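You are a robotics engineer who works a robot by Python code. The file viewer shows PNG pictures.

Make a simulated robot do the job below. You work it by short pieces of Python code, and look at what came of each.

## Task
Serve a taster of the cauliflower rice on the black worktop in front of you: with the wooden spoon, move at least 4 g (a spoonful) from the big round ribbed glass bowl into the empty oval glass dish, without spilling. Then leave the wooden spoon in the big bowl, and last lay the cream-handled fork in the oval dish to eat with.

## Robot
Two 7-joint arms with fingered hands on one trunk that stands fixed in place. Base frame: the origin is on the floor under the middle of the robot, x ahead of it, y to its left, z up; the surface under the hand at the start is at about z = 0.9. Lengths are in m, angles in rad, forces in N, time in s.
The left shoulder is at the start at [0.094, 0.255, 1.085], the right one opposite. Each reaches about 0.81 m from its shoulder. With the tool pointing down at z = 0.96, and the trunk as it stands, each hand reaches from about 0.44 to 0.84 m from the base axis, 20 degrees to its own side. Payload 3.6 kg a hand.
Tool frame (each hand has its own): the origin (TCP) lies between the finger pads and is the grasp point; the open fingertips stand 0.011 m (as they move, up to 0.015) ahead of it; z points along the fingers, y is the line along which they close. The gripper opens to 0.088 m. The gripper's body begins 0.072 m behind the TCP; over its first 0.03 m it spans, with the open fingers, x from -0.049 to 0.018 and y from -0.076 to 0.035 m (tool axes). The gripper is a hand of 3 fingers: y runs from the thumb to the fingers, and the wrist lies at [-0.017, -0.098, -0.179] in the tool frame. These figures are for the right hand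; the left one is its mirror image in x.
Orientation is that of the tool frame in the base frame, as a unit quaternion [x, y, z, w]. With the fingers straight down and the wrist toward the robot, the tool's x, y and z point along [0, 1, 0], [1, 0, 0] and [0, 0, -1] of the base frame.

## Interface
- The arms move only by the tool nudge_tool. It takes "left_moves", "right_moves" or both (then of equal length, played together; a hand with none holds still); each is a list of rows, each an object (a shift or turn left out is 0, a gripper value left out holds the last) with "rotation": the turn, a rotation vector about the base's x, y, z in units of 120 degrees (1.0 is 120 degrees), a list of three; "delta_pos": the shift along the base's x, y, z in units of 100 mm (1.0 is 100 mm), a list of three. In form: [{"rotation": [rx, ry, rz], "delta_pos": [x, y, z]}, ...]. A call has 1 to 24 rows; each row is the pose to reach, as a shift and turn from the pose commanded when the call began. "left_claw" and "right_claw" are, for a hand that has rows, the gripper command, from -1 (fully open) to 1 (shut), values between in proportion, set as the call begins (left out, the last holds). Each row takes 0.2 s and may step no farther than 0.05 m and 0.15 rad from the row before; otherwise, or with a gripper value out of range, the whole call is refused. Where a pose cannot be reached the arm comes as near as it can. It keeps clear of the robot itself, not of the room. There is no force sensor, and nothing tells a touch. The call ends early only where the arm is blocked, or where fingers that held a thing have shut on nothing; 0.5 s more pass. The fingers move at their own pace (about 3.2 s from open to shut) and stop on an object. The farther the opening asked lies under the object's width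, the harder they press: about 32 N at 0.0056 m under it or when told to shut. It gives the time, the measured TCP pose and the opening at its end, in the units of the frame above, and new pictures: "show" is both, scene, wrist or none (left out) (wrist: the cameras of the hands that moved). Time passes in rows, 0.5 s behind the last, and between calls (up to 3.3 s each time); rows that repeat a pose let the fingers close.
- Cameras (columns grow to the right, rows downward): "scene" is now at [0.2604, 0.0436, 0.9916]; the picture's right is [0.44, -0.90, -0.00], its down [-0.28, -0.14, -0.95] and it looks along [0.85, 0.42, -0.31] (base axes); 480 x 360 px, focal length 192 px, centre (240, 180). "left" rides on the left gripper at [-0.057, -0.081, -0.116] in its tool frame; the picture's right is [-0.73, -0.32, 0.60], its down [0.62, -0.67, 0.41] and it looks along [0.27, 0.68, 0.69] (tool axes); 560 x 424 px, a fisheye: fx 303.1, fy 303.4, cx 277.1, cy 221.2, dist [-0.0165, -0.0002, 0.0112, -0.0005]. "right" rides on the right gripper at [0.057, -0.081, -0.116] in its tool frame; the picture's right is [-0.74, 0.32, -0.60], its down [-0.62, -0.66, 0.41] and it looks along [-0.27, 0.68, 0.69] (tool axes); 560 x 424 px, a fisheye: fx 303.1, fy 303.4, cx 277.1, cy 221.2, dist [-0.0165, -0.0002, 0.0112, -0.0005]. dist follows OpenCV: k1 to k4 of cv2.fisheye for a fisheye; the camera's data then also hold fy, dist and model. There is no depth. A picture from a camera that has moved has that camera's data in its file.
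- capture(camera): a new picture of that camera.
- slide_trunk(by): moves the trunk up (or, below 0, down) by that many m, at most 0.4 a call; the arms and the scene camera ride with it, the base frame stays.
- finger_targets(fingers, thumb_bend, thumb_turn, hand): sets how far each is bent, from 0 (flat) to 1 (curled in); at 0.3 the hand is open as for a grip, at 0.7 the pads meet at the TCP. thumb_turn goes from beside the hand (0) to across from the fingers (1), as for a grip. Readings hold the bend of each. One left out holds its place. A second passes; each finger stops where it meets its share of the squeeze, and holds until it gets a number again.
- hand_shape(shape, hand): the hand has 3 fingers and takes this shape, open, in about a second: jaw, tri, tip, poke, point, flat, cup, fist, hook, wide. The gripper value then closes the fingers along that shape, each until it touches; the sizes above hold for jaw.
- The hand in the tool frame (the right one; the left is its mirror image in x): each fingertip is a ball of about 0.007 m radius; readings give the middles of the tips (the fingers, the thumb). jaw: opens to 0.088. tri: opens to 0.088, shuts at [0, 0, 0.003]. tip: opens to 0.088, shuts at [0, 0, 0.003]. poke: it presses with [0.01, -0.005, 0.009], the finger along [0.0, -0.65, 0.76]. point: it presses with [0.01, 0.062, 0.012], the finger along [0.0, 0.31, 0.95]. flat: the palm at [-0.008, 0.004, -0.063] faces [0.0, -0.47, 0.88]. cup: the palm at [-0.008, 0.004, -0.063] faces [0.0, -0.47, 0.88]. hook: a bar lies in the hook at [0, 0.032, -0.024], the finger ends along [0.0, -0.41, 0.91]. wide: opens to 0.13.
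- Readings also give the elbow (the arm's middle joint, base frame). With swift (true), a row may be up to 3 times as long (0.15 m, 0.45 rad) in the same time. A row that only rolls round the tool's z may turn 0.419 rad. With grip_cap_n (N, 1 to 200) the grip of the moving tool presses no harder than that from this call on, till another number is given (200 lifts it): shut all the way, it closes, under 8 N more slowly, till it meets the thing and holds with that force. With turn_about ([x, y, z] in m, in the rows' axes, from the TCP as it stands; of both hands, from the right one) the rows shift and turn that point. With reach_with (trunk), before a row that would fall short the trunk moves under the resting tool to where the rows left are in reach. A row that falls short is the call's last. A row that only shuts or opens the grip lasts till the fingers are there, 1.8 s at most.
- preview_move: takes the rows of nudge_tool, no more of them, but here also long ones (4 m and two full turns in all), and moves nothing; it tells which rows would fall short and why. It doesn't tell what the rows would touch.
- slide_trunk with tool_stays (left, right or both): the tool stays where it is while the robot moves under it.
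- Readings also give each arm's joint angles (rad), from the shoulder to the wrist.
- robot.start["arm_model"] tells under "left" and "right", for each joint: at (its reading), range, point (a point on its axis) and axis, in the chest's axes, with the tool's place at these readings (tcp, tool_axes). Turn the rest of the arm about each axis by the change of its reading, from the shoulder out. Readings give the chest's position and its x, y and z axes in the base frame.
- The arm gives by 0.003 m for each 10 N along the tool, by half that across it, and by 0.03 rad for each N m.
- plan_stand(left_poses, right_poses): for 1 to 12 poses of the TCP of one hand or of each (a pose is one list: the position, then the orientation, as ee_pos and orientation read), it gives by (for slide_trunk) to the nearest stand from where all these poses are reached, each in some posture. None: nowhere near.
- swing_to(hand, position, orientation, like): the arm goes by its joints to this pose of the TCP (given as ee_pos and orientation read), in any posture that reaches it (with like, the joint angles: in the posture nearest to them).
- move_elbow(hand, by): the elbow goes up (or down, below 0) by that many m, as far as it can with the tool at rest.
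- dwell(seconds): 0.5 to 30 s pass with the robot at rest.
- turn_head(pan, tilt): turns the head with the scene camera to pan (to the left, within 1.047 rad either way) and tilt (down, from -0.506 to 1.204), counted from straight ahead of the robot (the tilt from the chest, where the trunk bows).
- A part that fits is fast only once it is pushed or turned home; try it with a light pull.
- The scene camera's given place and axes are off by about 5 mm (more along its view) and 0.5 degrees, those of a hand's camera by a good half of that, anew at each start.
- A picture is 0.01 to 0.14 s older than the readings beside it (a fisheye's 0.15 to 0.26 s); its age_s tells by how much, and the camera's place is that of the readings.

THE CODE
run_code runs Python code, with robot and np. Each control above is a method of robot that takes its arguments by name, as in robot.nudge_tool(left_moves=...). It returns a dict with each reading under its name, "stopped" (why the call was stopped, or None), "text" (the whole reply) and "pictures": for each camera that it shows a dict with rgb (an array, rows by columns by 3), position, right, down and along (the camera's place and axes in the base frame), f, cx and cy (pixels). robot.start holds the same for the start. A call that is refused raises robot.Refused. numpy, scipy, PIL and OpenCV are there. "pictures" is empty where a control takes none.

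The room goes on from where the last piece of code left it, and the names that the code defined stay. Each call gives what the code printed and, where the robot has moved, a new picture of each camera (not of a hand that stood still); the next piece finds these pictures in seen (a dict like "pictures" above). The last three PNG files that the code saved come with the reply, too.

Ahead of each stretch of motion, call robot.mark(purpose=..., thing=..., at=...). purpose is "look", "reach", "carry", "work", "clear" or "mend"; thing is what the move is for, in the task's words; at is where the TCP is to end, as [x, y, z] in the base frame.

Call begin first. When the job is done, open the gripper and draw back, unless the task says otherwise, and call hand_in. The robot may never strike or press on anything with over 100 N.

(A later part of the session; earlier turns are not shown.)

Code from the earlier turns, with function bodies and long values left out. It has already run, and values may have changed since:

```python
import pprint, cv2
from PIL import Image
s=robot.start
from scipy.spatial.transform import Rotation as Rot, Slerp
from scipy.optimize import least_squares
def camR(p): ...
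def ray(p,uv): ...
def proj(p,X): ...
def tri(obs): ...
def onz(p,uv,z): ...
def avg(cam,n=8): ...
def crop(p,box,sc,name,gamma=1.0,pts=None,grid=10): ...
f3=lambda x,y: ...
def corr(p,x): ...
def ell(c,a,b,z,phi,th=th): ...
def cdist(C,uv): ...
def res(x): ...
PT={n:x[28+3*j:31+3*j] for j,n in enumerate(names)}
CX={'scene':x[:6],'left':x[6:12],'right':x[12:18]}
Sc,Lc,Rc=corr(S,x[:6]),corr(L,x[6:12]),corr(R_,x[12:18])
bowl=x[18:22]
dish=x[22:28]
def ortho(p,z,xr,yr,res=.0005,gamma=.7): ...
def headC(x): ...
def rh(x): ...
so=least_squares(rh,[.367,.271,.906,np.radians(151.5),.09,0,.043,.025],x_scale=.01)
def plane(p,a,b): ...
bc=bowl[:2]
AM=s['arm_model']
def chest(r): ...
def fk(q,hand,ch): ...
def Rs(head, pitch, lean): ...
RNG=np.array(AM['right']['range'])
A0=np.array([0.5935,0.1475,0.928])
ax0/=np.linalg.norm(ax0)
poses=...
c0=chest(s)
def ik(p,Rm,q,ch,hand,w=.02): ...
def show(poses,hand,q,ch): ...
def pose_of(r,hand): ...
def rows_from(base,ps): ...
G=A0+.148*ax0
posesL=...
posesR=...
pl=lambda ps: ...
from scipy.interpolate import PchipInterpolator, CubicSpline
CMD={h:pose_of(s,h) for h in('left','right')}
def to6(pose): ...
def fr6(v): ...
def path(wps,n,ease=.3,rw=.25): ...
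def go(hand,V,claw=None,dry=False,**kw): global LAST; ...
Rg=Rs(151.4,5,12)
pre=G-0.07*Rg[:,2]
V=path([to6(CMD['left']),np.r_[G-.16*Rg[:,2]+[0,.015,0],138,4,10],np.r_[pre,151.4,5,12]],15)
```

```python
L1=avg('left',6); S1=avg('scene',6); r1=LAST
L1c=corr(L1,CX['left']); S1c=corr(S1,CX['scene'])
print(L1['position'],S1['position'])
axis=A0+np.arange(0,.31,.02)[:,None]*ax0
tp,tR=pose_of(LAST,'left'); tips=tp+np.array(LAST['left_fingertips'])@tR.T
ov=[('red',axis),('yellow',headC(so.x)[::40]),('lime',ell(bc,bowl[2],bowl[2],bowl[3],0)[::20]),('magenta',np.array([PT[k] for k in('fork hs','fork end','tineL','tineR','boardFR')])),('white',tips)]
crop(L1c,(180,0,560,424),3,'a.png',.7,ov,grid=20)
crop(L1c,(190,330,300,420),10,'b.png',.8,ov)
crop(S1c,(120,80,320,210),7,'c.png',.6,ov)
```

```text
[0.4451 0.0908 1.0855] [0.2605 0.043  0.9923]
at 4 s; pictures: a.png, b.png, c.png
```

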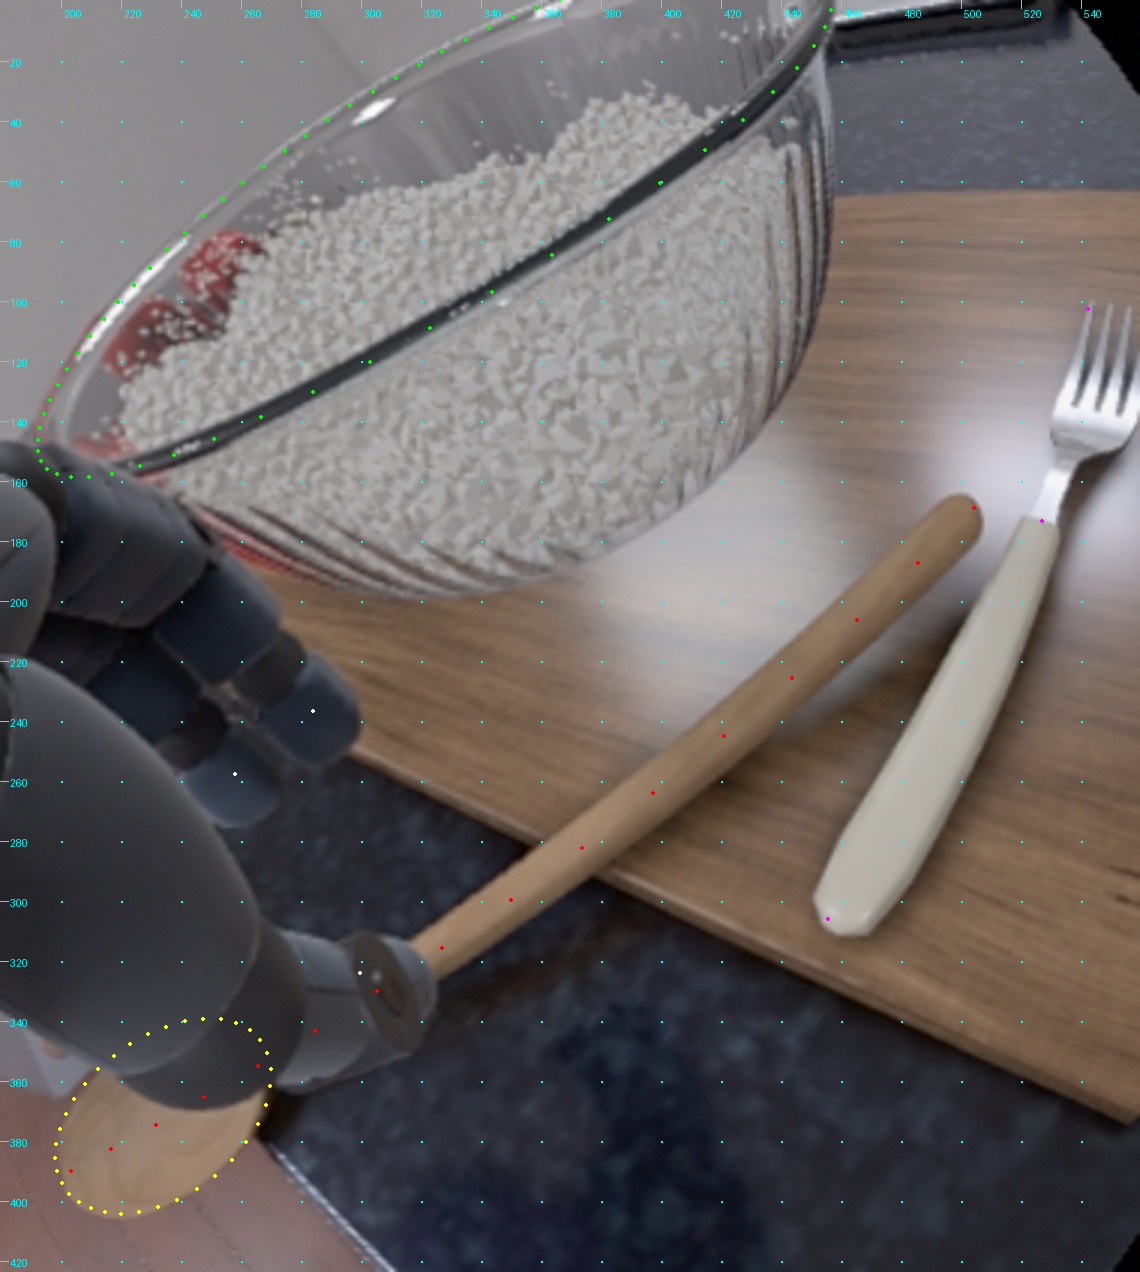

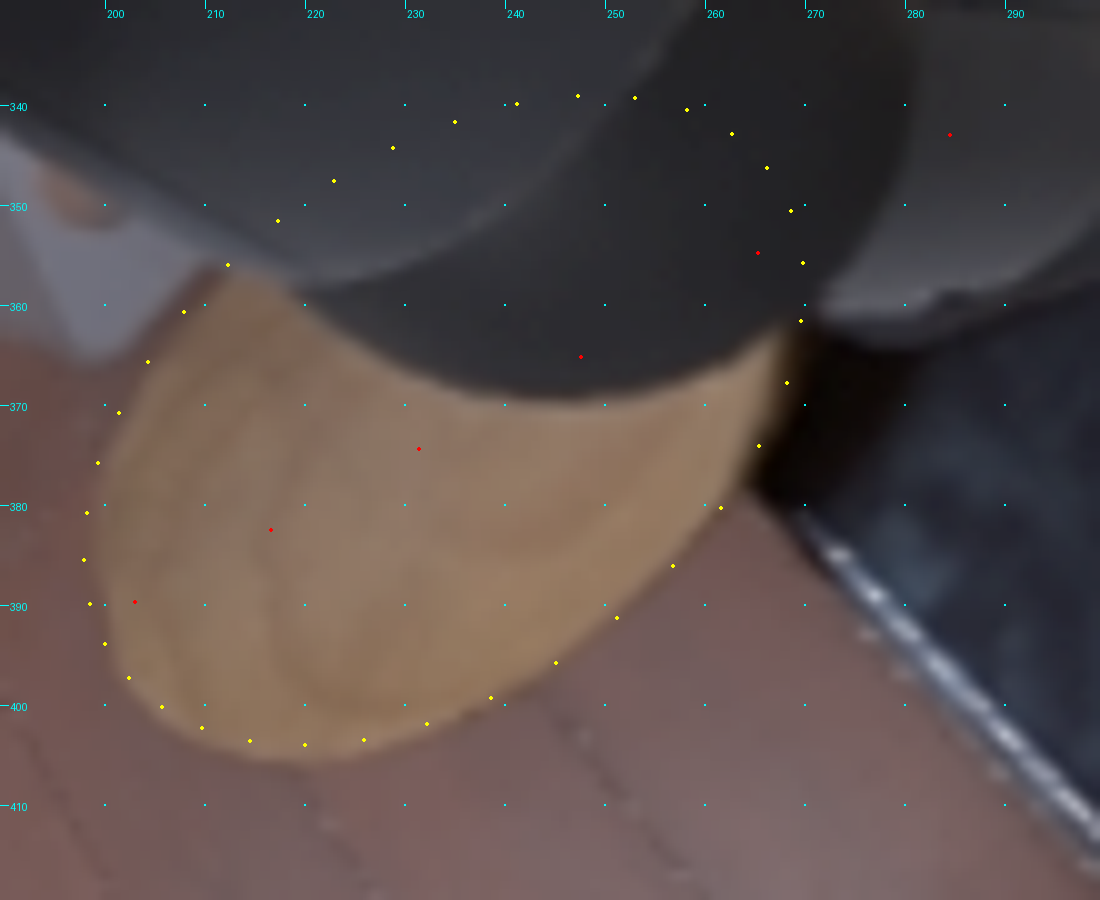

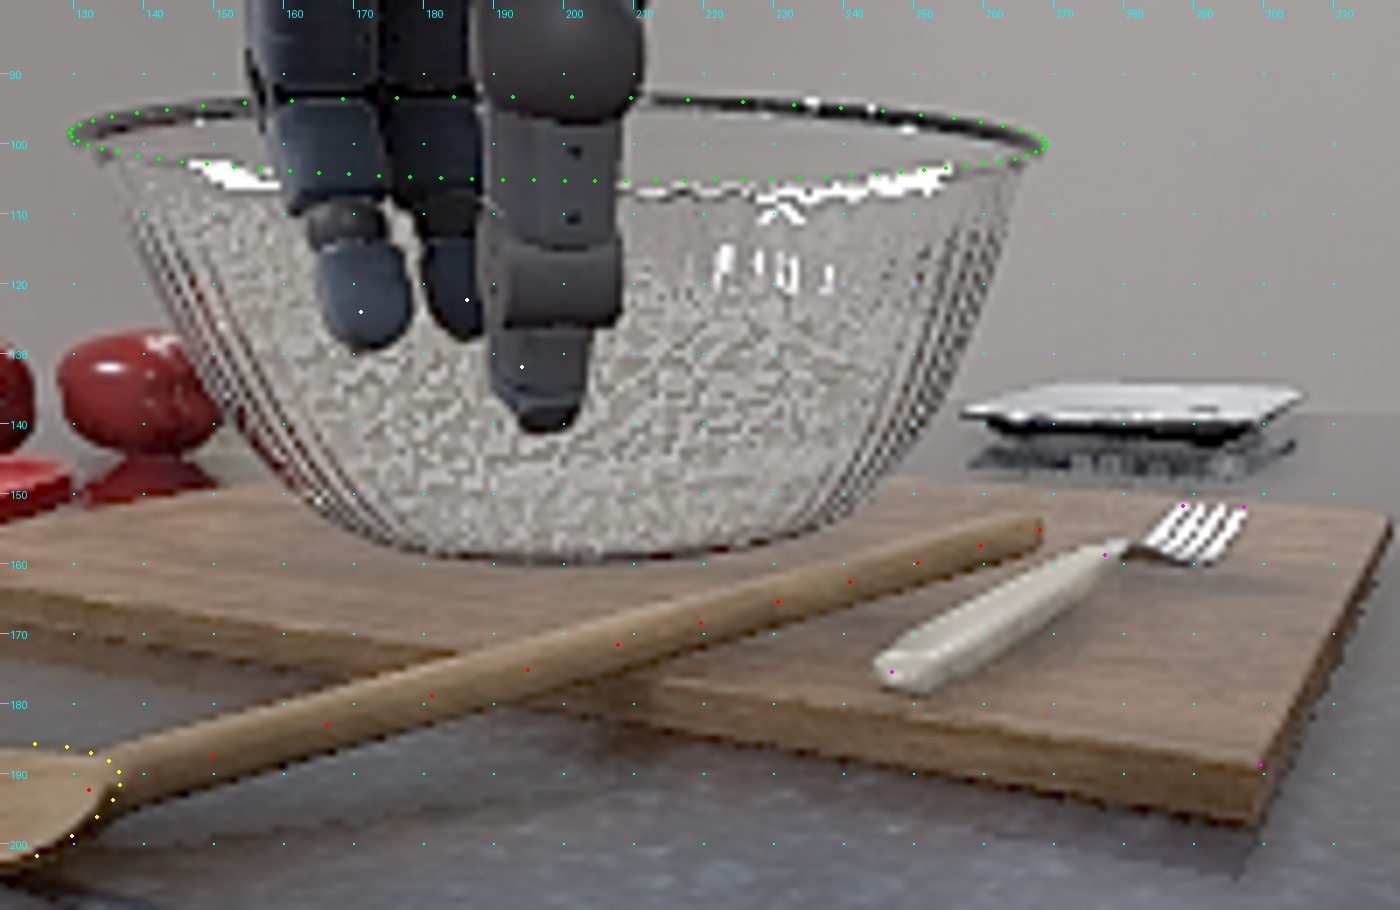

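```python
gp=G-0.002*Rg[:,2]+[0.0003,0.0012,-0.0003]
V=path([to6(CMD['left']),np.r_[gp,151.4,5.2,12]],7,ease=.45)
r=go('left',V,claw=0.36)
def looks(hand='left',n=4):
    return corr(avg(hand,n),CX[hand]),corr(avg('scene',n),CX['scene'])
def tipsW(r,hand='left'):
    tp,tR=pose_of(r,hand); return tp+np.array(r[hand+'_fingertips'])@tR.T
L2c,S2c=looks(); ov=[('red',axis),('white',tipsW(r))]
crop(L2c,(200,170,440,380),5,'a.png',.6,ov,grid=20)
crop(S2c,(120,130,240,210),10,'c.png',.6,ov)
```

```text
7 rows, step 0.0145 0.001 every row is in reach
stopped None t 6.0 
 cmd [  0.464    0.219    0.9162 151.4      5.2     12.    ] 
 got [  0.465    0.2173   0.9178 151.277    5.1295  11.9816] 
 w 0.0251 [[-0.0097, 0.0214, 0.0037], [0.0101, 0.0211, 0.0036], [0.0007, -0.022, 0.0025]] q [2.36, 0.393, -2.231, 2.264, 1.391, -1.71, 2.831] elbow [0.3504, 0.3533, 1.2376] chest [0.0785, 0.0001, 1.0896]
at 6 s; pictures: scene, left, a.png, c.png
```

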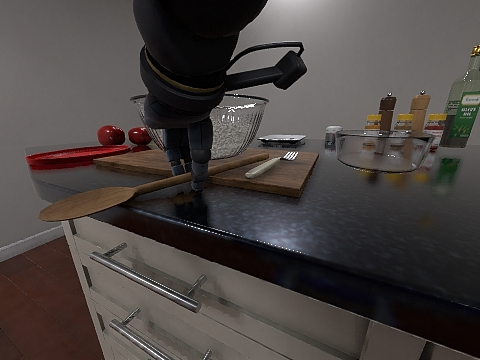

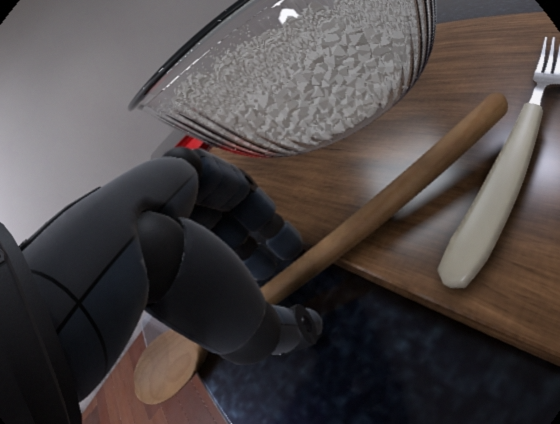

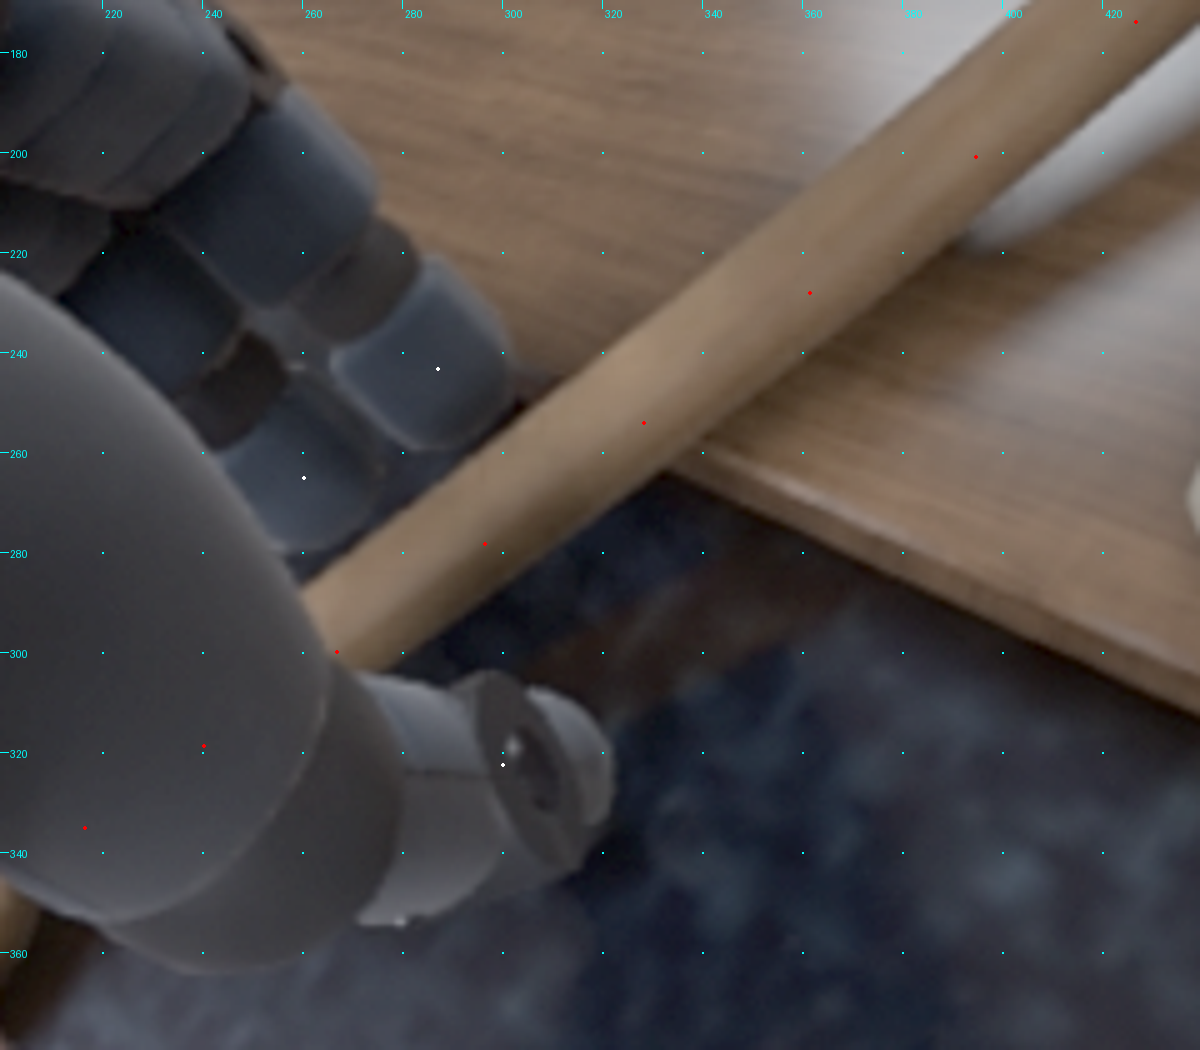

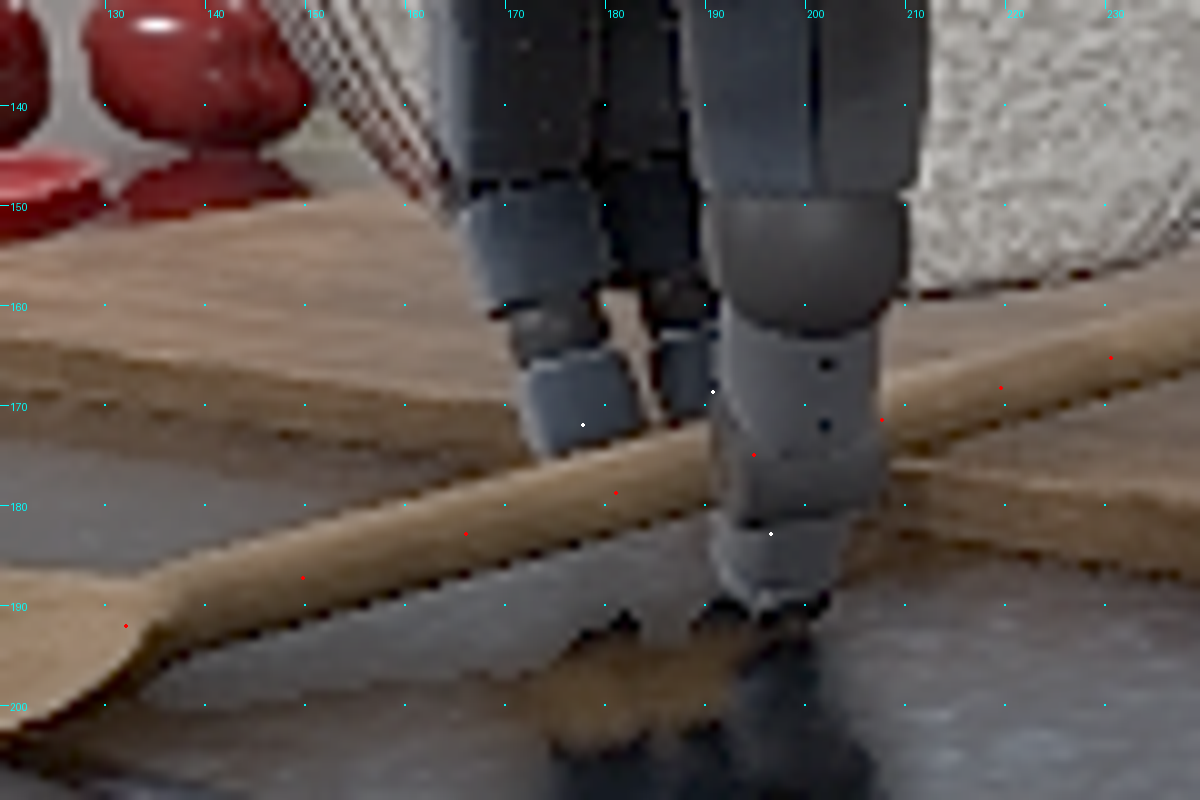

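```python
r=go('left',[to6(CMD['left'])],claw=1.0)
print(r['text'])
L3c,S3c=looks(); ov=[('red',axis),('white',tipsW(r)),('yellow',headC(so.x)[::40])]
crop(L3c,(120,170,440,420),4,'a.png',.6,ov,grid=20)
crop(S3c,(30,130,280,230),6,'c.png',.6,ov)
```

```text
1 rows, step 0.0 0.0 every row is in reach
stopped None t 7.3 
 cmd [  0.464    0.219    0.9162 151.4      5.2     12.    ] 
 got [  0.465    0.2174   0.9175 151.277    5.1295  11.9816] 
 w 0.0063 [[-0.0103, 0.0109, 0.003], [0.0102, 0.0111, 0.0028], [0.0004, -0.0084, 0.0025]] q [2.36, 0.394, -2.231, 2.264, 1.391, -1.71, 2.831] elbow [0.3504, 0.3533, 1.2376] chest [0.0786, 0.0001, 1.0896]
time: 7.3
left_ee_pos: [0.465, 0.2174, 0.9175]
left_orientation: [0.242, 0.964, 0.09, 0.069]
left_width: 0.0063
left_shape: jaw
left_bend: [0.67, 0.68, 1.0]
left_fingertips: [[-0.0103, 0.0109, 0.003], [0.0102, 0.0111, 0.0028], [0.0004, -0.0084, 0.0025]]
left_joint angles: [2.36, 0.394, -2.231, 2.264, 1.391, -1.71, 2.831]
left_elbow: [0.3504, 0.3533, 1.2376]
right_ee_pos: [0.5639, -0.0991, 1.2565]
right_orientation: [0.707, 0.707, -0.002, -0.001]
right_width: 0.0875
right_shape: jaw
right_bend: [0.3, 0.3, 0.97]
right_fingertips: [[0.0094, 0.0512, 0.0032], [-0.0098, 0.0516, 0.003], [0.0001, -0.0515, 0.0011]]
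right_joint angles: [2.187, 0.201, -0.932, 1.208, 1.114, -2.018, 0.827]
right_elbow: [0.3671, -0.2954, 1.2272]
left joints allow a turn about the tool's z of: [1.92, -0.175]
trunk travel left (down, up): [-0.23, 0.527]
chest position: [0.0786, 0.0001, 1.0896]
chest axes: [[0.9805, 0.0, -0.1965], [0.0, 1.0, -0.0002], [0.1965, 0.0002, 0.9805]]
head pan, tilt: [0.459, 0.309]
at 7 s; pictures: scene, left, a.png, c.png
```

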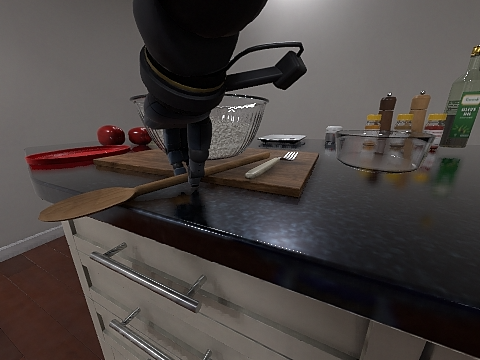

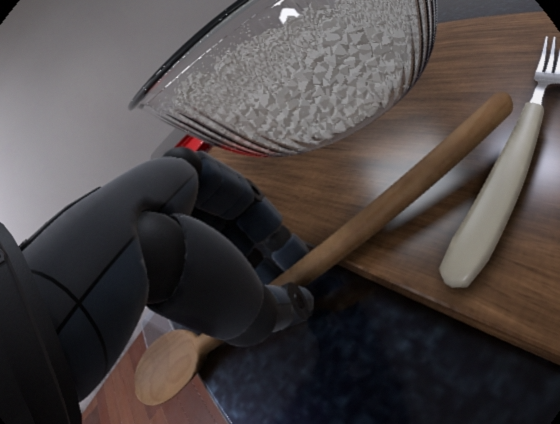

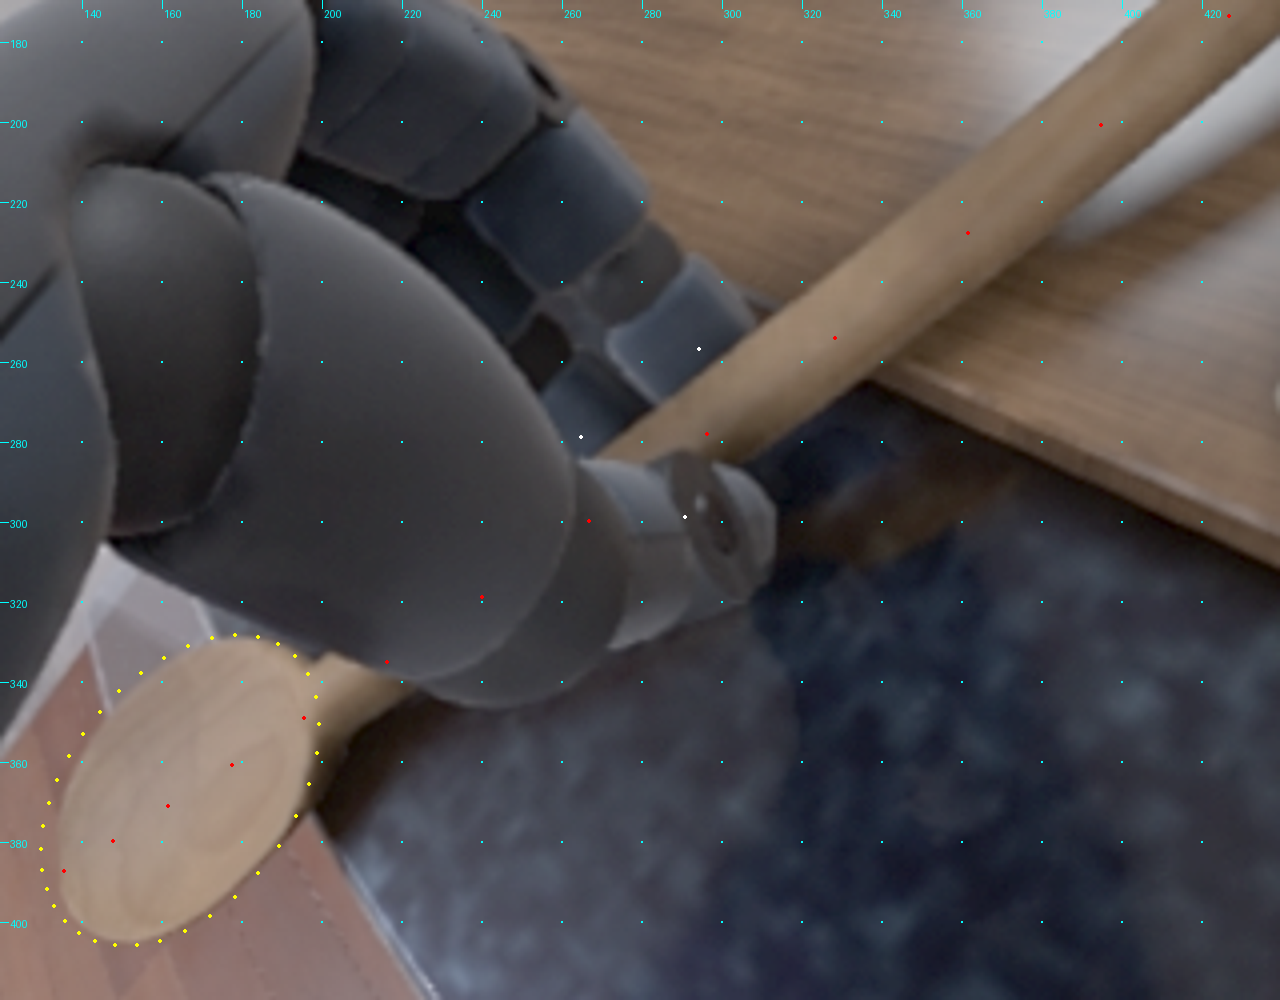

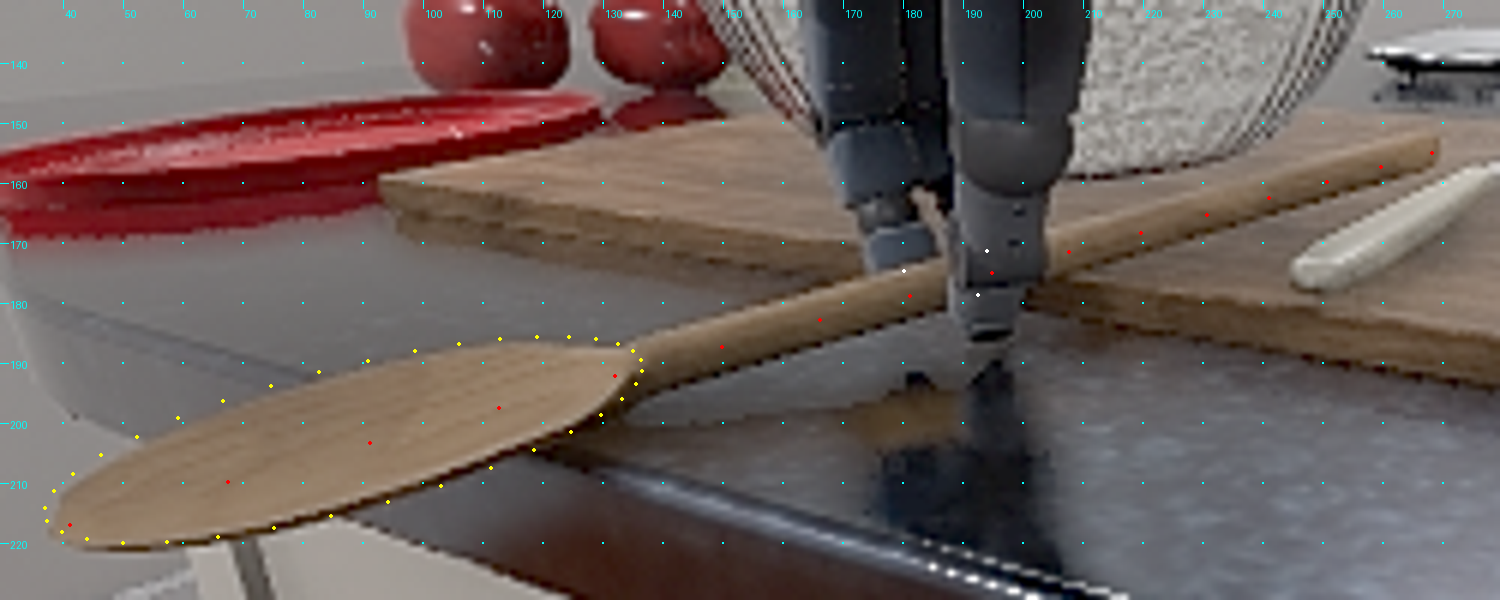

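```python
tp,tR=pose_of(LAST,'left'); GRASP=(tp,tR)
headT=(headC(so.x)-tp)@tR; axisT=(axis-tp)@tR; print(headT[::180],axisT[[0,-1]])
prof_z=np.array([.911,.921,.940,.963,.985,1.012,1.026]); prof_r=np.array([.068,.087,.1027,.115,.1226,.128,.133])-.005
def wall(p,uv,far=True):
    o,d=ray(p,uv); t=np.arange(0,.8,.0002); X=o+t[:,None]*d
    ins=(np.linalg.norm(X[:,:2]-bc,axis=1)<np.interp(X[:,2],prof_z,prof_r))&(X[:,2]>.915)&(X[:,2]<1.026)
    i=np.where(ins)[0]; return X[i[-1 if far else 0]]
for p,l in [(Lc,[(398,192),(388,176),(372,164),(357,158),(332,160),(318,165),(297,178),(296,194),(283,203),(266,226),(263,245),(270,265),(285,285)]),(L1c,[(410,38),(395,31),(378,33),(362,52),(345,52),(325,61),(295,66),(270,78),(256,108),(222,130)]),(Rc,[(2,75),(20,81),(32,82),(42,95),(44,120)])]:
    for uv in l:
        X=wall(p,uv); print(uv,X,round(np.degrees(np.arctan2(*(X[:2]-bc)[::-1]))))
crop(L1c,(190,0,470,210),5,'a.png',1.2,None,grid=20)
crop(L3c,(120,0,440,170),5,'b.png',1.2,None,grid=20)
im=ortho(Lc,.985,(.48,.77),(.16,.45),.00025,1.0); a=np.array(im).astype(float); Image.fromarray(np.clip((a-90)*3,0,255).astype(np.uint8)).save('c.png')
```

```text
[[ 0.1548 -0.0008 -0.0013]
 [ 0.1419 -0.018  -0.0007]
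 [ 0.1112 -0.0248  0.0004]
 [ 0.0807 -0.0172  0.0013]
 [ 0.0682  0.0004  0.0015]
 [ 0.0811  0.0176  0.0009]
 [ 0.1118  0.0244 -0.0002]
 [ 0.1423  0.0168 -0.0011]
 [ 0.1548 -0.0008 -0.0013]] [[-0.1466 -0.0001  0.0027]
 [ 0.1534 -0.0008  0.0029]]
(398, 192) [0.591  0.1998 0.964 ] -108
(388, 176) [0.6259 0.1942 0.964 ] -90
(372, 164) [0.6634 0.1999 0.9668] -70
(357, 158) [0.6901 0.2117 0.9721] -55
(332, 160) [0.7233 0.2462 0.974 ] -31
(318, 165) [0.7349 0.2711 0.9758] -17
(297, 178) [0.7409 0.3152 0.9795] 5
(296, 194) [0.7299 0.3363 0.9612] 17
(283, 203) [0.7226 0.3629 0.9722] 31
(266, 226) [0.6894 0.4042 0.9886] 57
(263, 245) [0.6546 0.4204 0.9939] 76
(270, 265) [0.6136 0.4229 0.9922] 96
(285, 285) [0.5563 0.405  1.0073] 125
(410, 38) [0.7338 0.2702 0.9732] -18
(395, 31) [0.7414 0.2892 0.9825] -8
(378, 33) [0.7427 0.3139 0.9846] 5
(362, 52) [0.7309 0.3427 0.9692] 20
(345, 52) [0.7247 0.3627 0.9772] 30
(325, 61) [0.7075 0.386  0.9789] 45
(295, 66) [0.6808 0.4104 0.9946] 62
(270, 78) [0.6472 0.4236 1.0025] 80
(256, 108) [0.6029 0.4205 0.9883] 101
(222, 130) [0.5432 0.3943 1.0067] 133
(2, 75) [0.7122 0.3779 0.973 ] 40
(20, 81) [0.7315 0.3428 0.9706] 20
(32, 82) [0.741  0.3162 0.9806] 6
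(42, 95) [0.738  0.2787 0.9783] -13
(44, 120) [0.7151 0.2403 0.9635] -36
at 7 s; pictures: a.png, b.png, c.png
```

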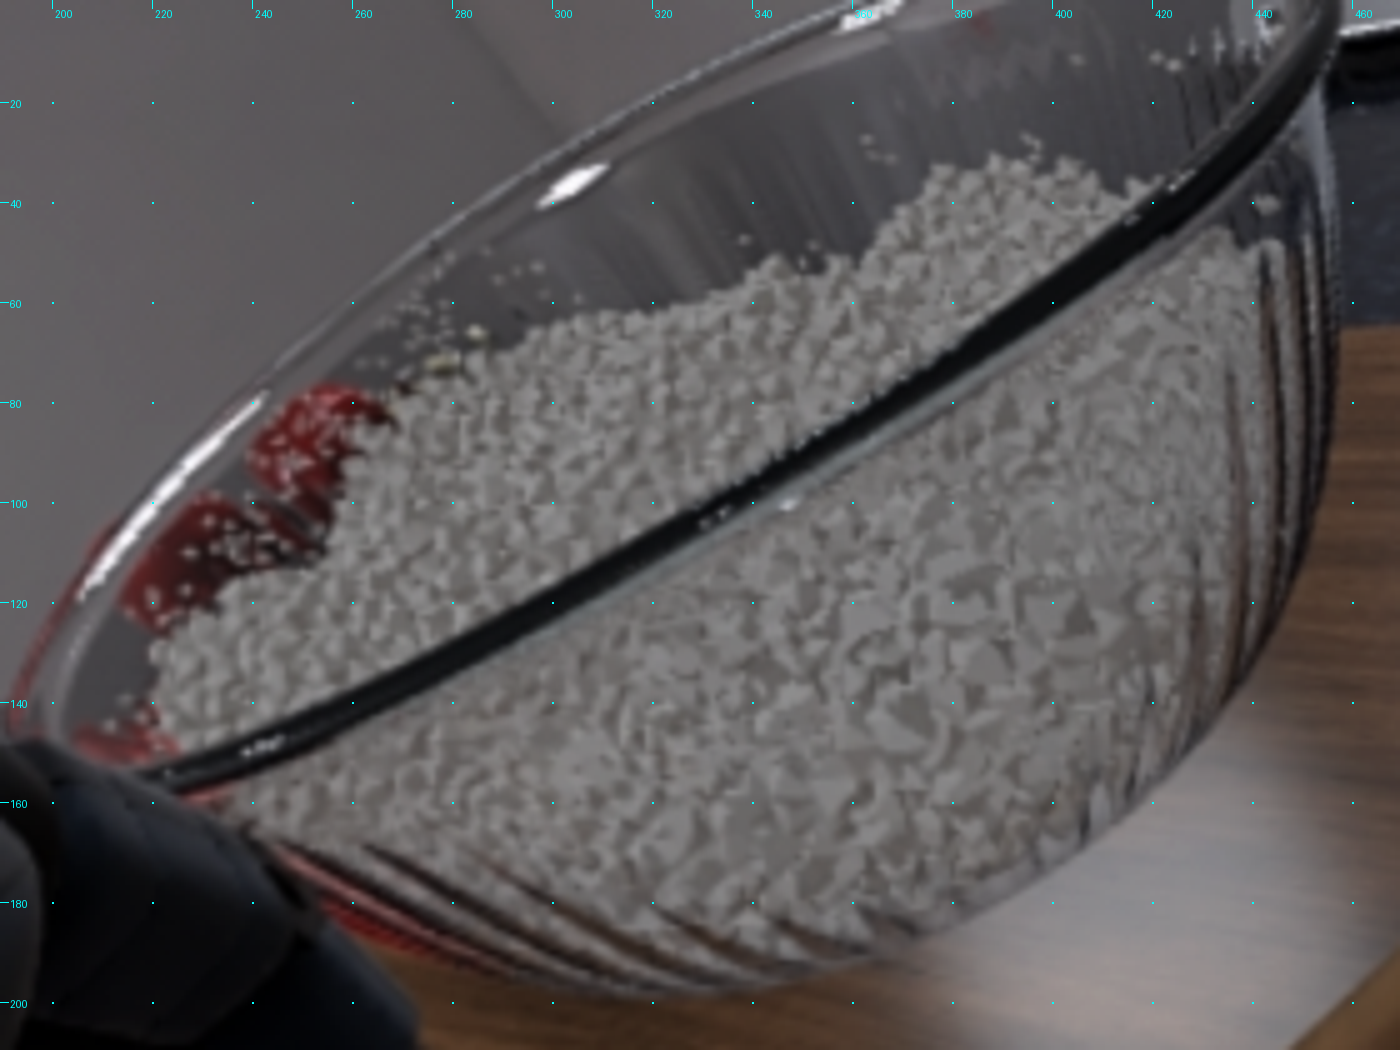

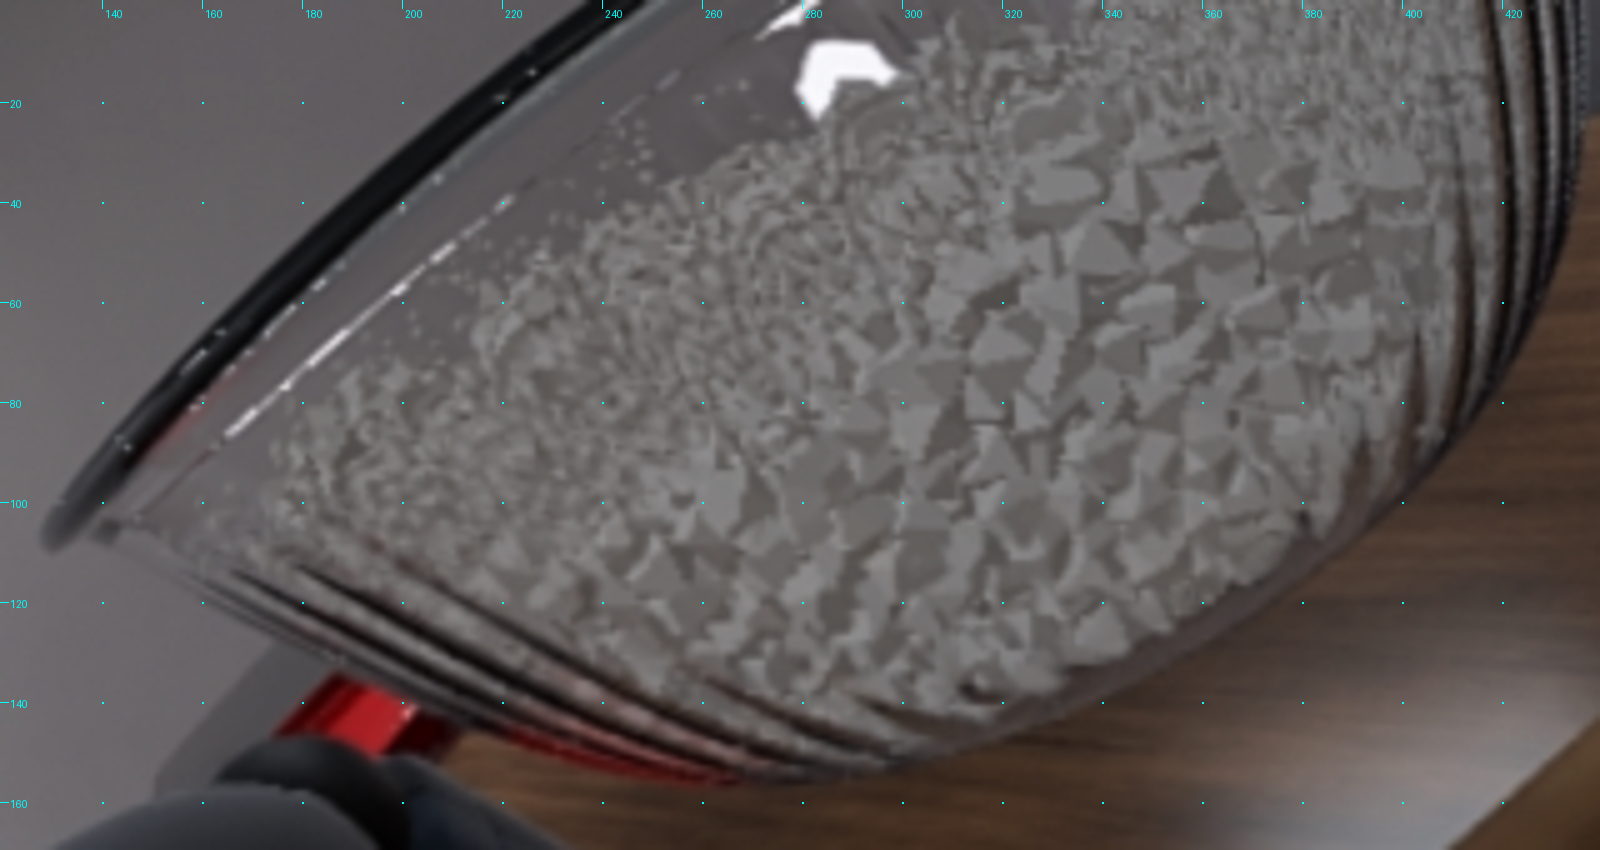

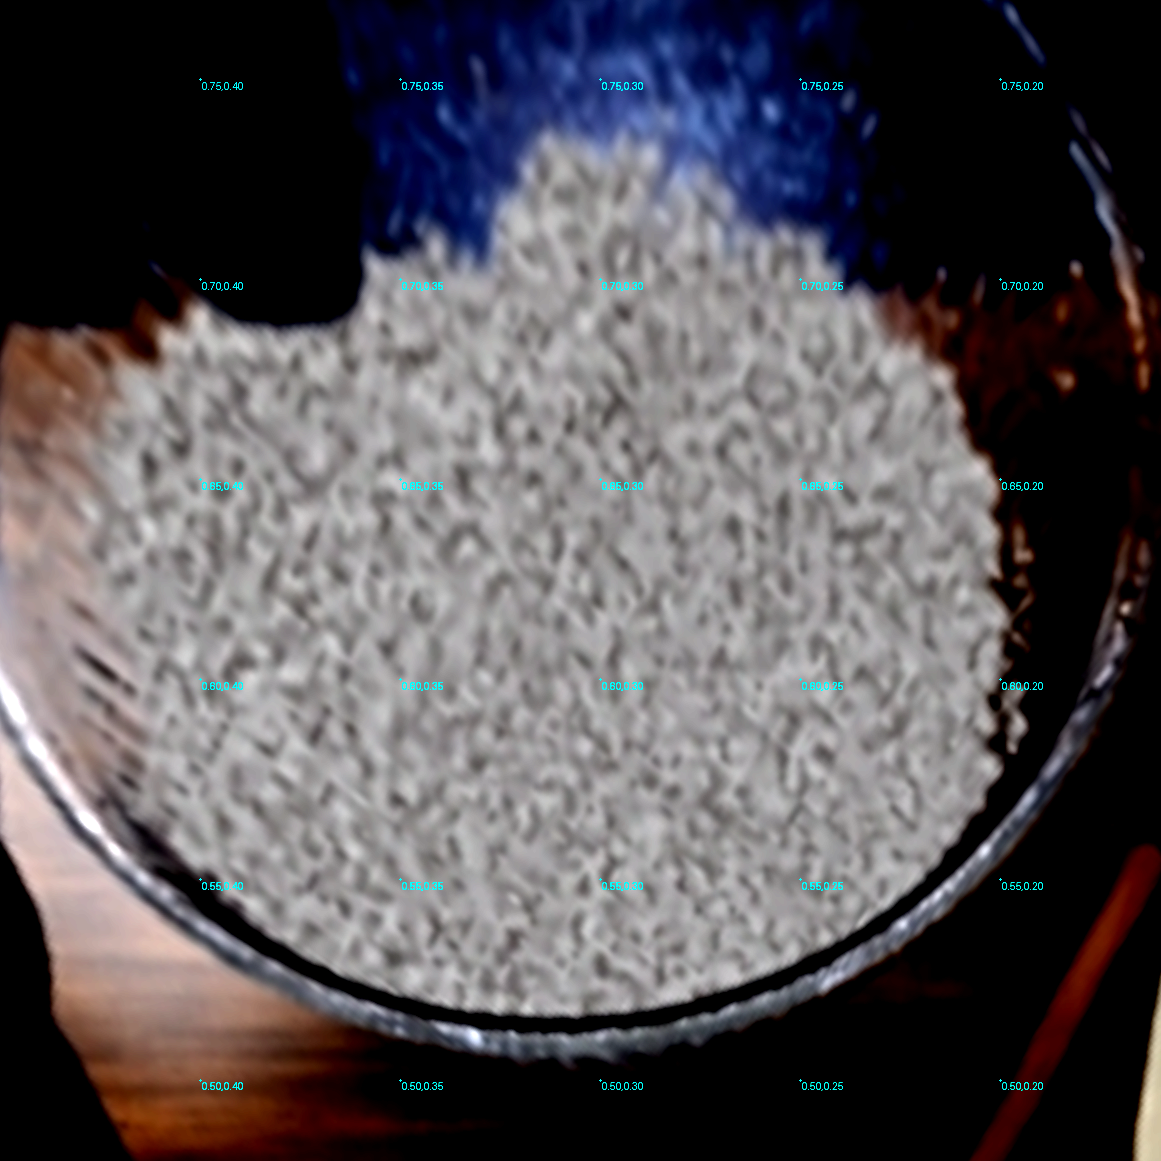

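```python
TIP=np.array([.153,0,0.]); HC=np.array([.111,0,0.])
def at(pt,X,head,pitch,lean): return np.r_[np.array(X)-Rs(head,pitch,lean)@pt,head,pitch,lean]
spoonS=np.r_[[[x,0,.002,.007] for x in np.arange(-.143,.07,.005)],np.c_[headT[::30],np.full(49,.002)],[[x,0,.002,.006] for x in np.arange(.07,.13,.01)]]
handS=np.array([[-.01,.011,.003,.009],[.01,.011,.003,.009],[0,-.011,.002,.011],[-.01,.03,-.03,.012],[.01,.03,-.03,.012],[0,.025,-.065,.022],[.035,.015,-.06,.018],[.033,0,-.04,.02],[0,-.03,-.02,.015],[0,-.05,-.06,.025],[.012,-.02,-.09,.036],[.015,-.06,-.125,.045],[.017,-.098,-.179,.055],[-.06,-.09,-.128,.028]])
zz=np.linspace(.911,1.024,120); bprof=np.c_[np.interp(zz,prof_z,prof_r)+.0025,zz]; bprof=np.r_[bprof,[[.134,1.024]]]
dishP=np.concatenate([ell(dish[:2],.100+.0135*k,.069+.0085*k,.903+.056*k,0)[::6] for k in np.linspace(0,1,25)])
from scipy.spatial import cKDTree
dtree=cKDTree(dishP); btree=cKDTree(bprof)
def clear(V,Ss):
    out=[]
    for v in V:
        p,Rm=fr6(v); o=[]
        for Sx in Ss:
            X=p+Sx[:,:3]@Rm.T
            o+=[(btree.query(np.c_[np.linalg.norm(X[:,:2]-bc,axis=1),X[:,2]])[0]-.003-Sx[:,3]).min(),(dtree.query(X)[0]-.002-Sx[:,3]).min(),(X[:,2]-Sx[:,3]).min()]
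        out.append(o)
    return np.array(out)
c=to6(CMD['left'])
hover=at(TIP,[.622,.255,1.008],88,33,0)
V=path([c,np.r_[c[:3]+[-.006,-.012,.05],151.4,5,11],np.r_[c[:3]+[0,-.03,.135],145,5,8],[.52,.145,1.10,118,14,3],hover],22,ease=.25)
print(np.c_[V,clear(V,[spoonS,handS])]); go('left',V,dry=True)
```

```text
[[  0.4634   0.218    0.92   151.4      5.1797  11.943    0.0427   0.1452   0.9012   0.0316   0.1971   0.9047]
 [  0.4615   0.2154   0.9308 151.4      5.1201  11.7617   0.0405   0.1424   0.9121   0.0282   0.2013   0.9156]
 [  0.4591   0.2113   0.9477 151.4      5.0395  11.4304   0.0387   0.1393   0.9292   0.0262   0.2083   0.9325]
 [  0.4581   0.2063   0.969  151.3896   5.      10.9287   0.0369   0.1373   0.9506   0.0262   0.2175   0.954 ]
 [  0.4588   0.2014   0.9954 150.5298   5.      10.1944   0.0335   0.1382   0.977    0.0234   0.2317   0.9805]
 [  0.4605   0.1965   1.0229 148.5455   5.       9.2859   0.0342   0.1431   1.0045   0.0361   0.2499   1.0082]
 [  0.463    0.1912   1.0452 146.0078   5.       8.3464   0.0465   0.1491   1.0268   0.0422   0.2594   1.0306]
 [  0.4665   0.1848   1.0592 143.1437   5.1722   7.448    0.0584   0.1518   1.0404   0.0501   0.2569   1.0448]
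 [  0.4735   0.1766   1.0717 139.1003   6.0993   6.4961   0.0686   0.1546   1.0509   0.0583   0.2513   1.0574]
 [  0.4832   0.1677   1.0827 134.1755   7.6409   5.5272   0.0741   0.159    1.0587   0.0645   0.2436   1.0686]
 [  0.4946   0.1588   1.0915 128.8018   9.5826   4.5953   0.0665   0.165    1.0636   0.0688   0.235    1.0777]
 [  0.5068   0.1511   1.0975 123.4122  11.7097   3.7541   0.0567   0.1713   1.0651   0.0715   0.226    1.0839]
 [  0.5189   0.1454   1.1    118.4394  13.808    3.0573   0.0454   0.1759   1.0621   0.0715   0.2171   1.0863]
 [  0.5307   0.1414   1.1    113.919   15.9004   2.478    0.0335   0.179    1.0567   0.0696   0.2082   1.0858]
 [  0.5434   0.1376   1.0998 109.4536  18.2338   1.9281   0.0236   0.1813   1.0506   0.0679   0.1994   1.0852]
 [  0.5568   0.1341   1.0994 105.042   20.795    1.418    0.0188   0.1818   1.0436   0.0663   0.1908   1.0843]
 [  0.5709   0.1312   1.0984 100.6942  23.564    0.9596   0.0213   0.1805   1.0357   0.0646   0.1823   1.0829]
 [  0.5851   0.1289   1.097   96.5861  26.3997   0.5786   0.025    0.1773   1.0273   0.0629   0.1745   1.0809]
 [  0.5981   0.1275   1.0951  93.0321  29.0223   0.2991   0.0261   0.1731   1.0192   0.0612   0.1678   1.0787]
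 [  0.6085   0.1269   1.0933  90.2984  31.1451   0.1213   0.0229   0.169    1.0123   0.0596   0.1628   1.0765]
 [  0.6152   0.1268   1.0918  88.5813  32.5248   0.0281   0.0203   0.1661   1.0077   0.0586   0.1596   1.0749]
 [  0.6175   0.1268   1.0913  88.      33.       0.       0.0194   0.1651   1.0061   0.0582   0.1586   1.0744]]
22 rows, step 0.028 0.105 every row is in reach
at 7 s; pictures: scene
```

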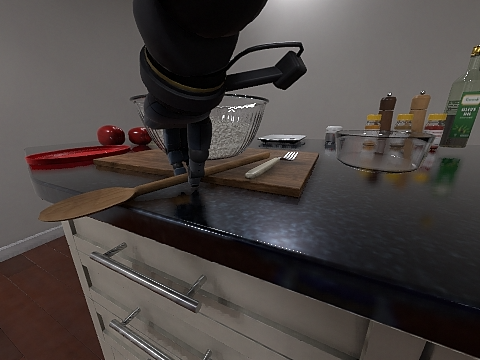

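```python
robot.mark(purpose='carry',thing='wooden spoon',at=[float(v) for v in hover[:3]])
r=go('left',V)
def ovS(r):
    tp,tR=pose_of(r,'left'); return [('red',tp+axisT@tR.T),('yellow',tp+headT[::40]@tR.T),('lime',ell(bc,bowl[2],bowl[2],bowl[3],0)[::20])]
L4c,S4c=looks(); R4c=corr(avg('right',4),CX['right']); r4=r
crop(L4c,(0,0,560,424),3,'a.png',.8,ovS(r),grid=20)
crop(S4c,(120,0,400,170),5,'c.png',.6,ovS(r))
crop(R4c,(0,30,230,290),5,'b.png',.6,ovS(r))
```

```text
22 rows, step 0.028 0.105 every row is in reach
stopped None t 12.2 
 cmd [ 0.6175  0.1268  1.0913 88.     33.     -0.    ] 
 got [ 0.6174  0.126   1.0934 87.8458 33.2023  0.1349] 
 w 0.0057 [[-0.0103, 0.0109, 0.003], [0.0102, 0.0111, 0.0028], [0.0004, -0.0084, 0.0025]] q [2.213, 0.747, -1.716, 1.648, 1.681, -0.894, 1.126] elbow [0.3179, 0.4458, 1.188] chest [0.0799, 0.0004, 1.087]
at 12 s; pictures: scene, left, a.png, c.png, b.png
```

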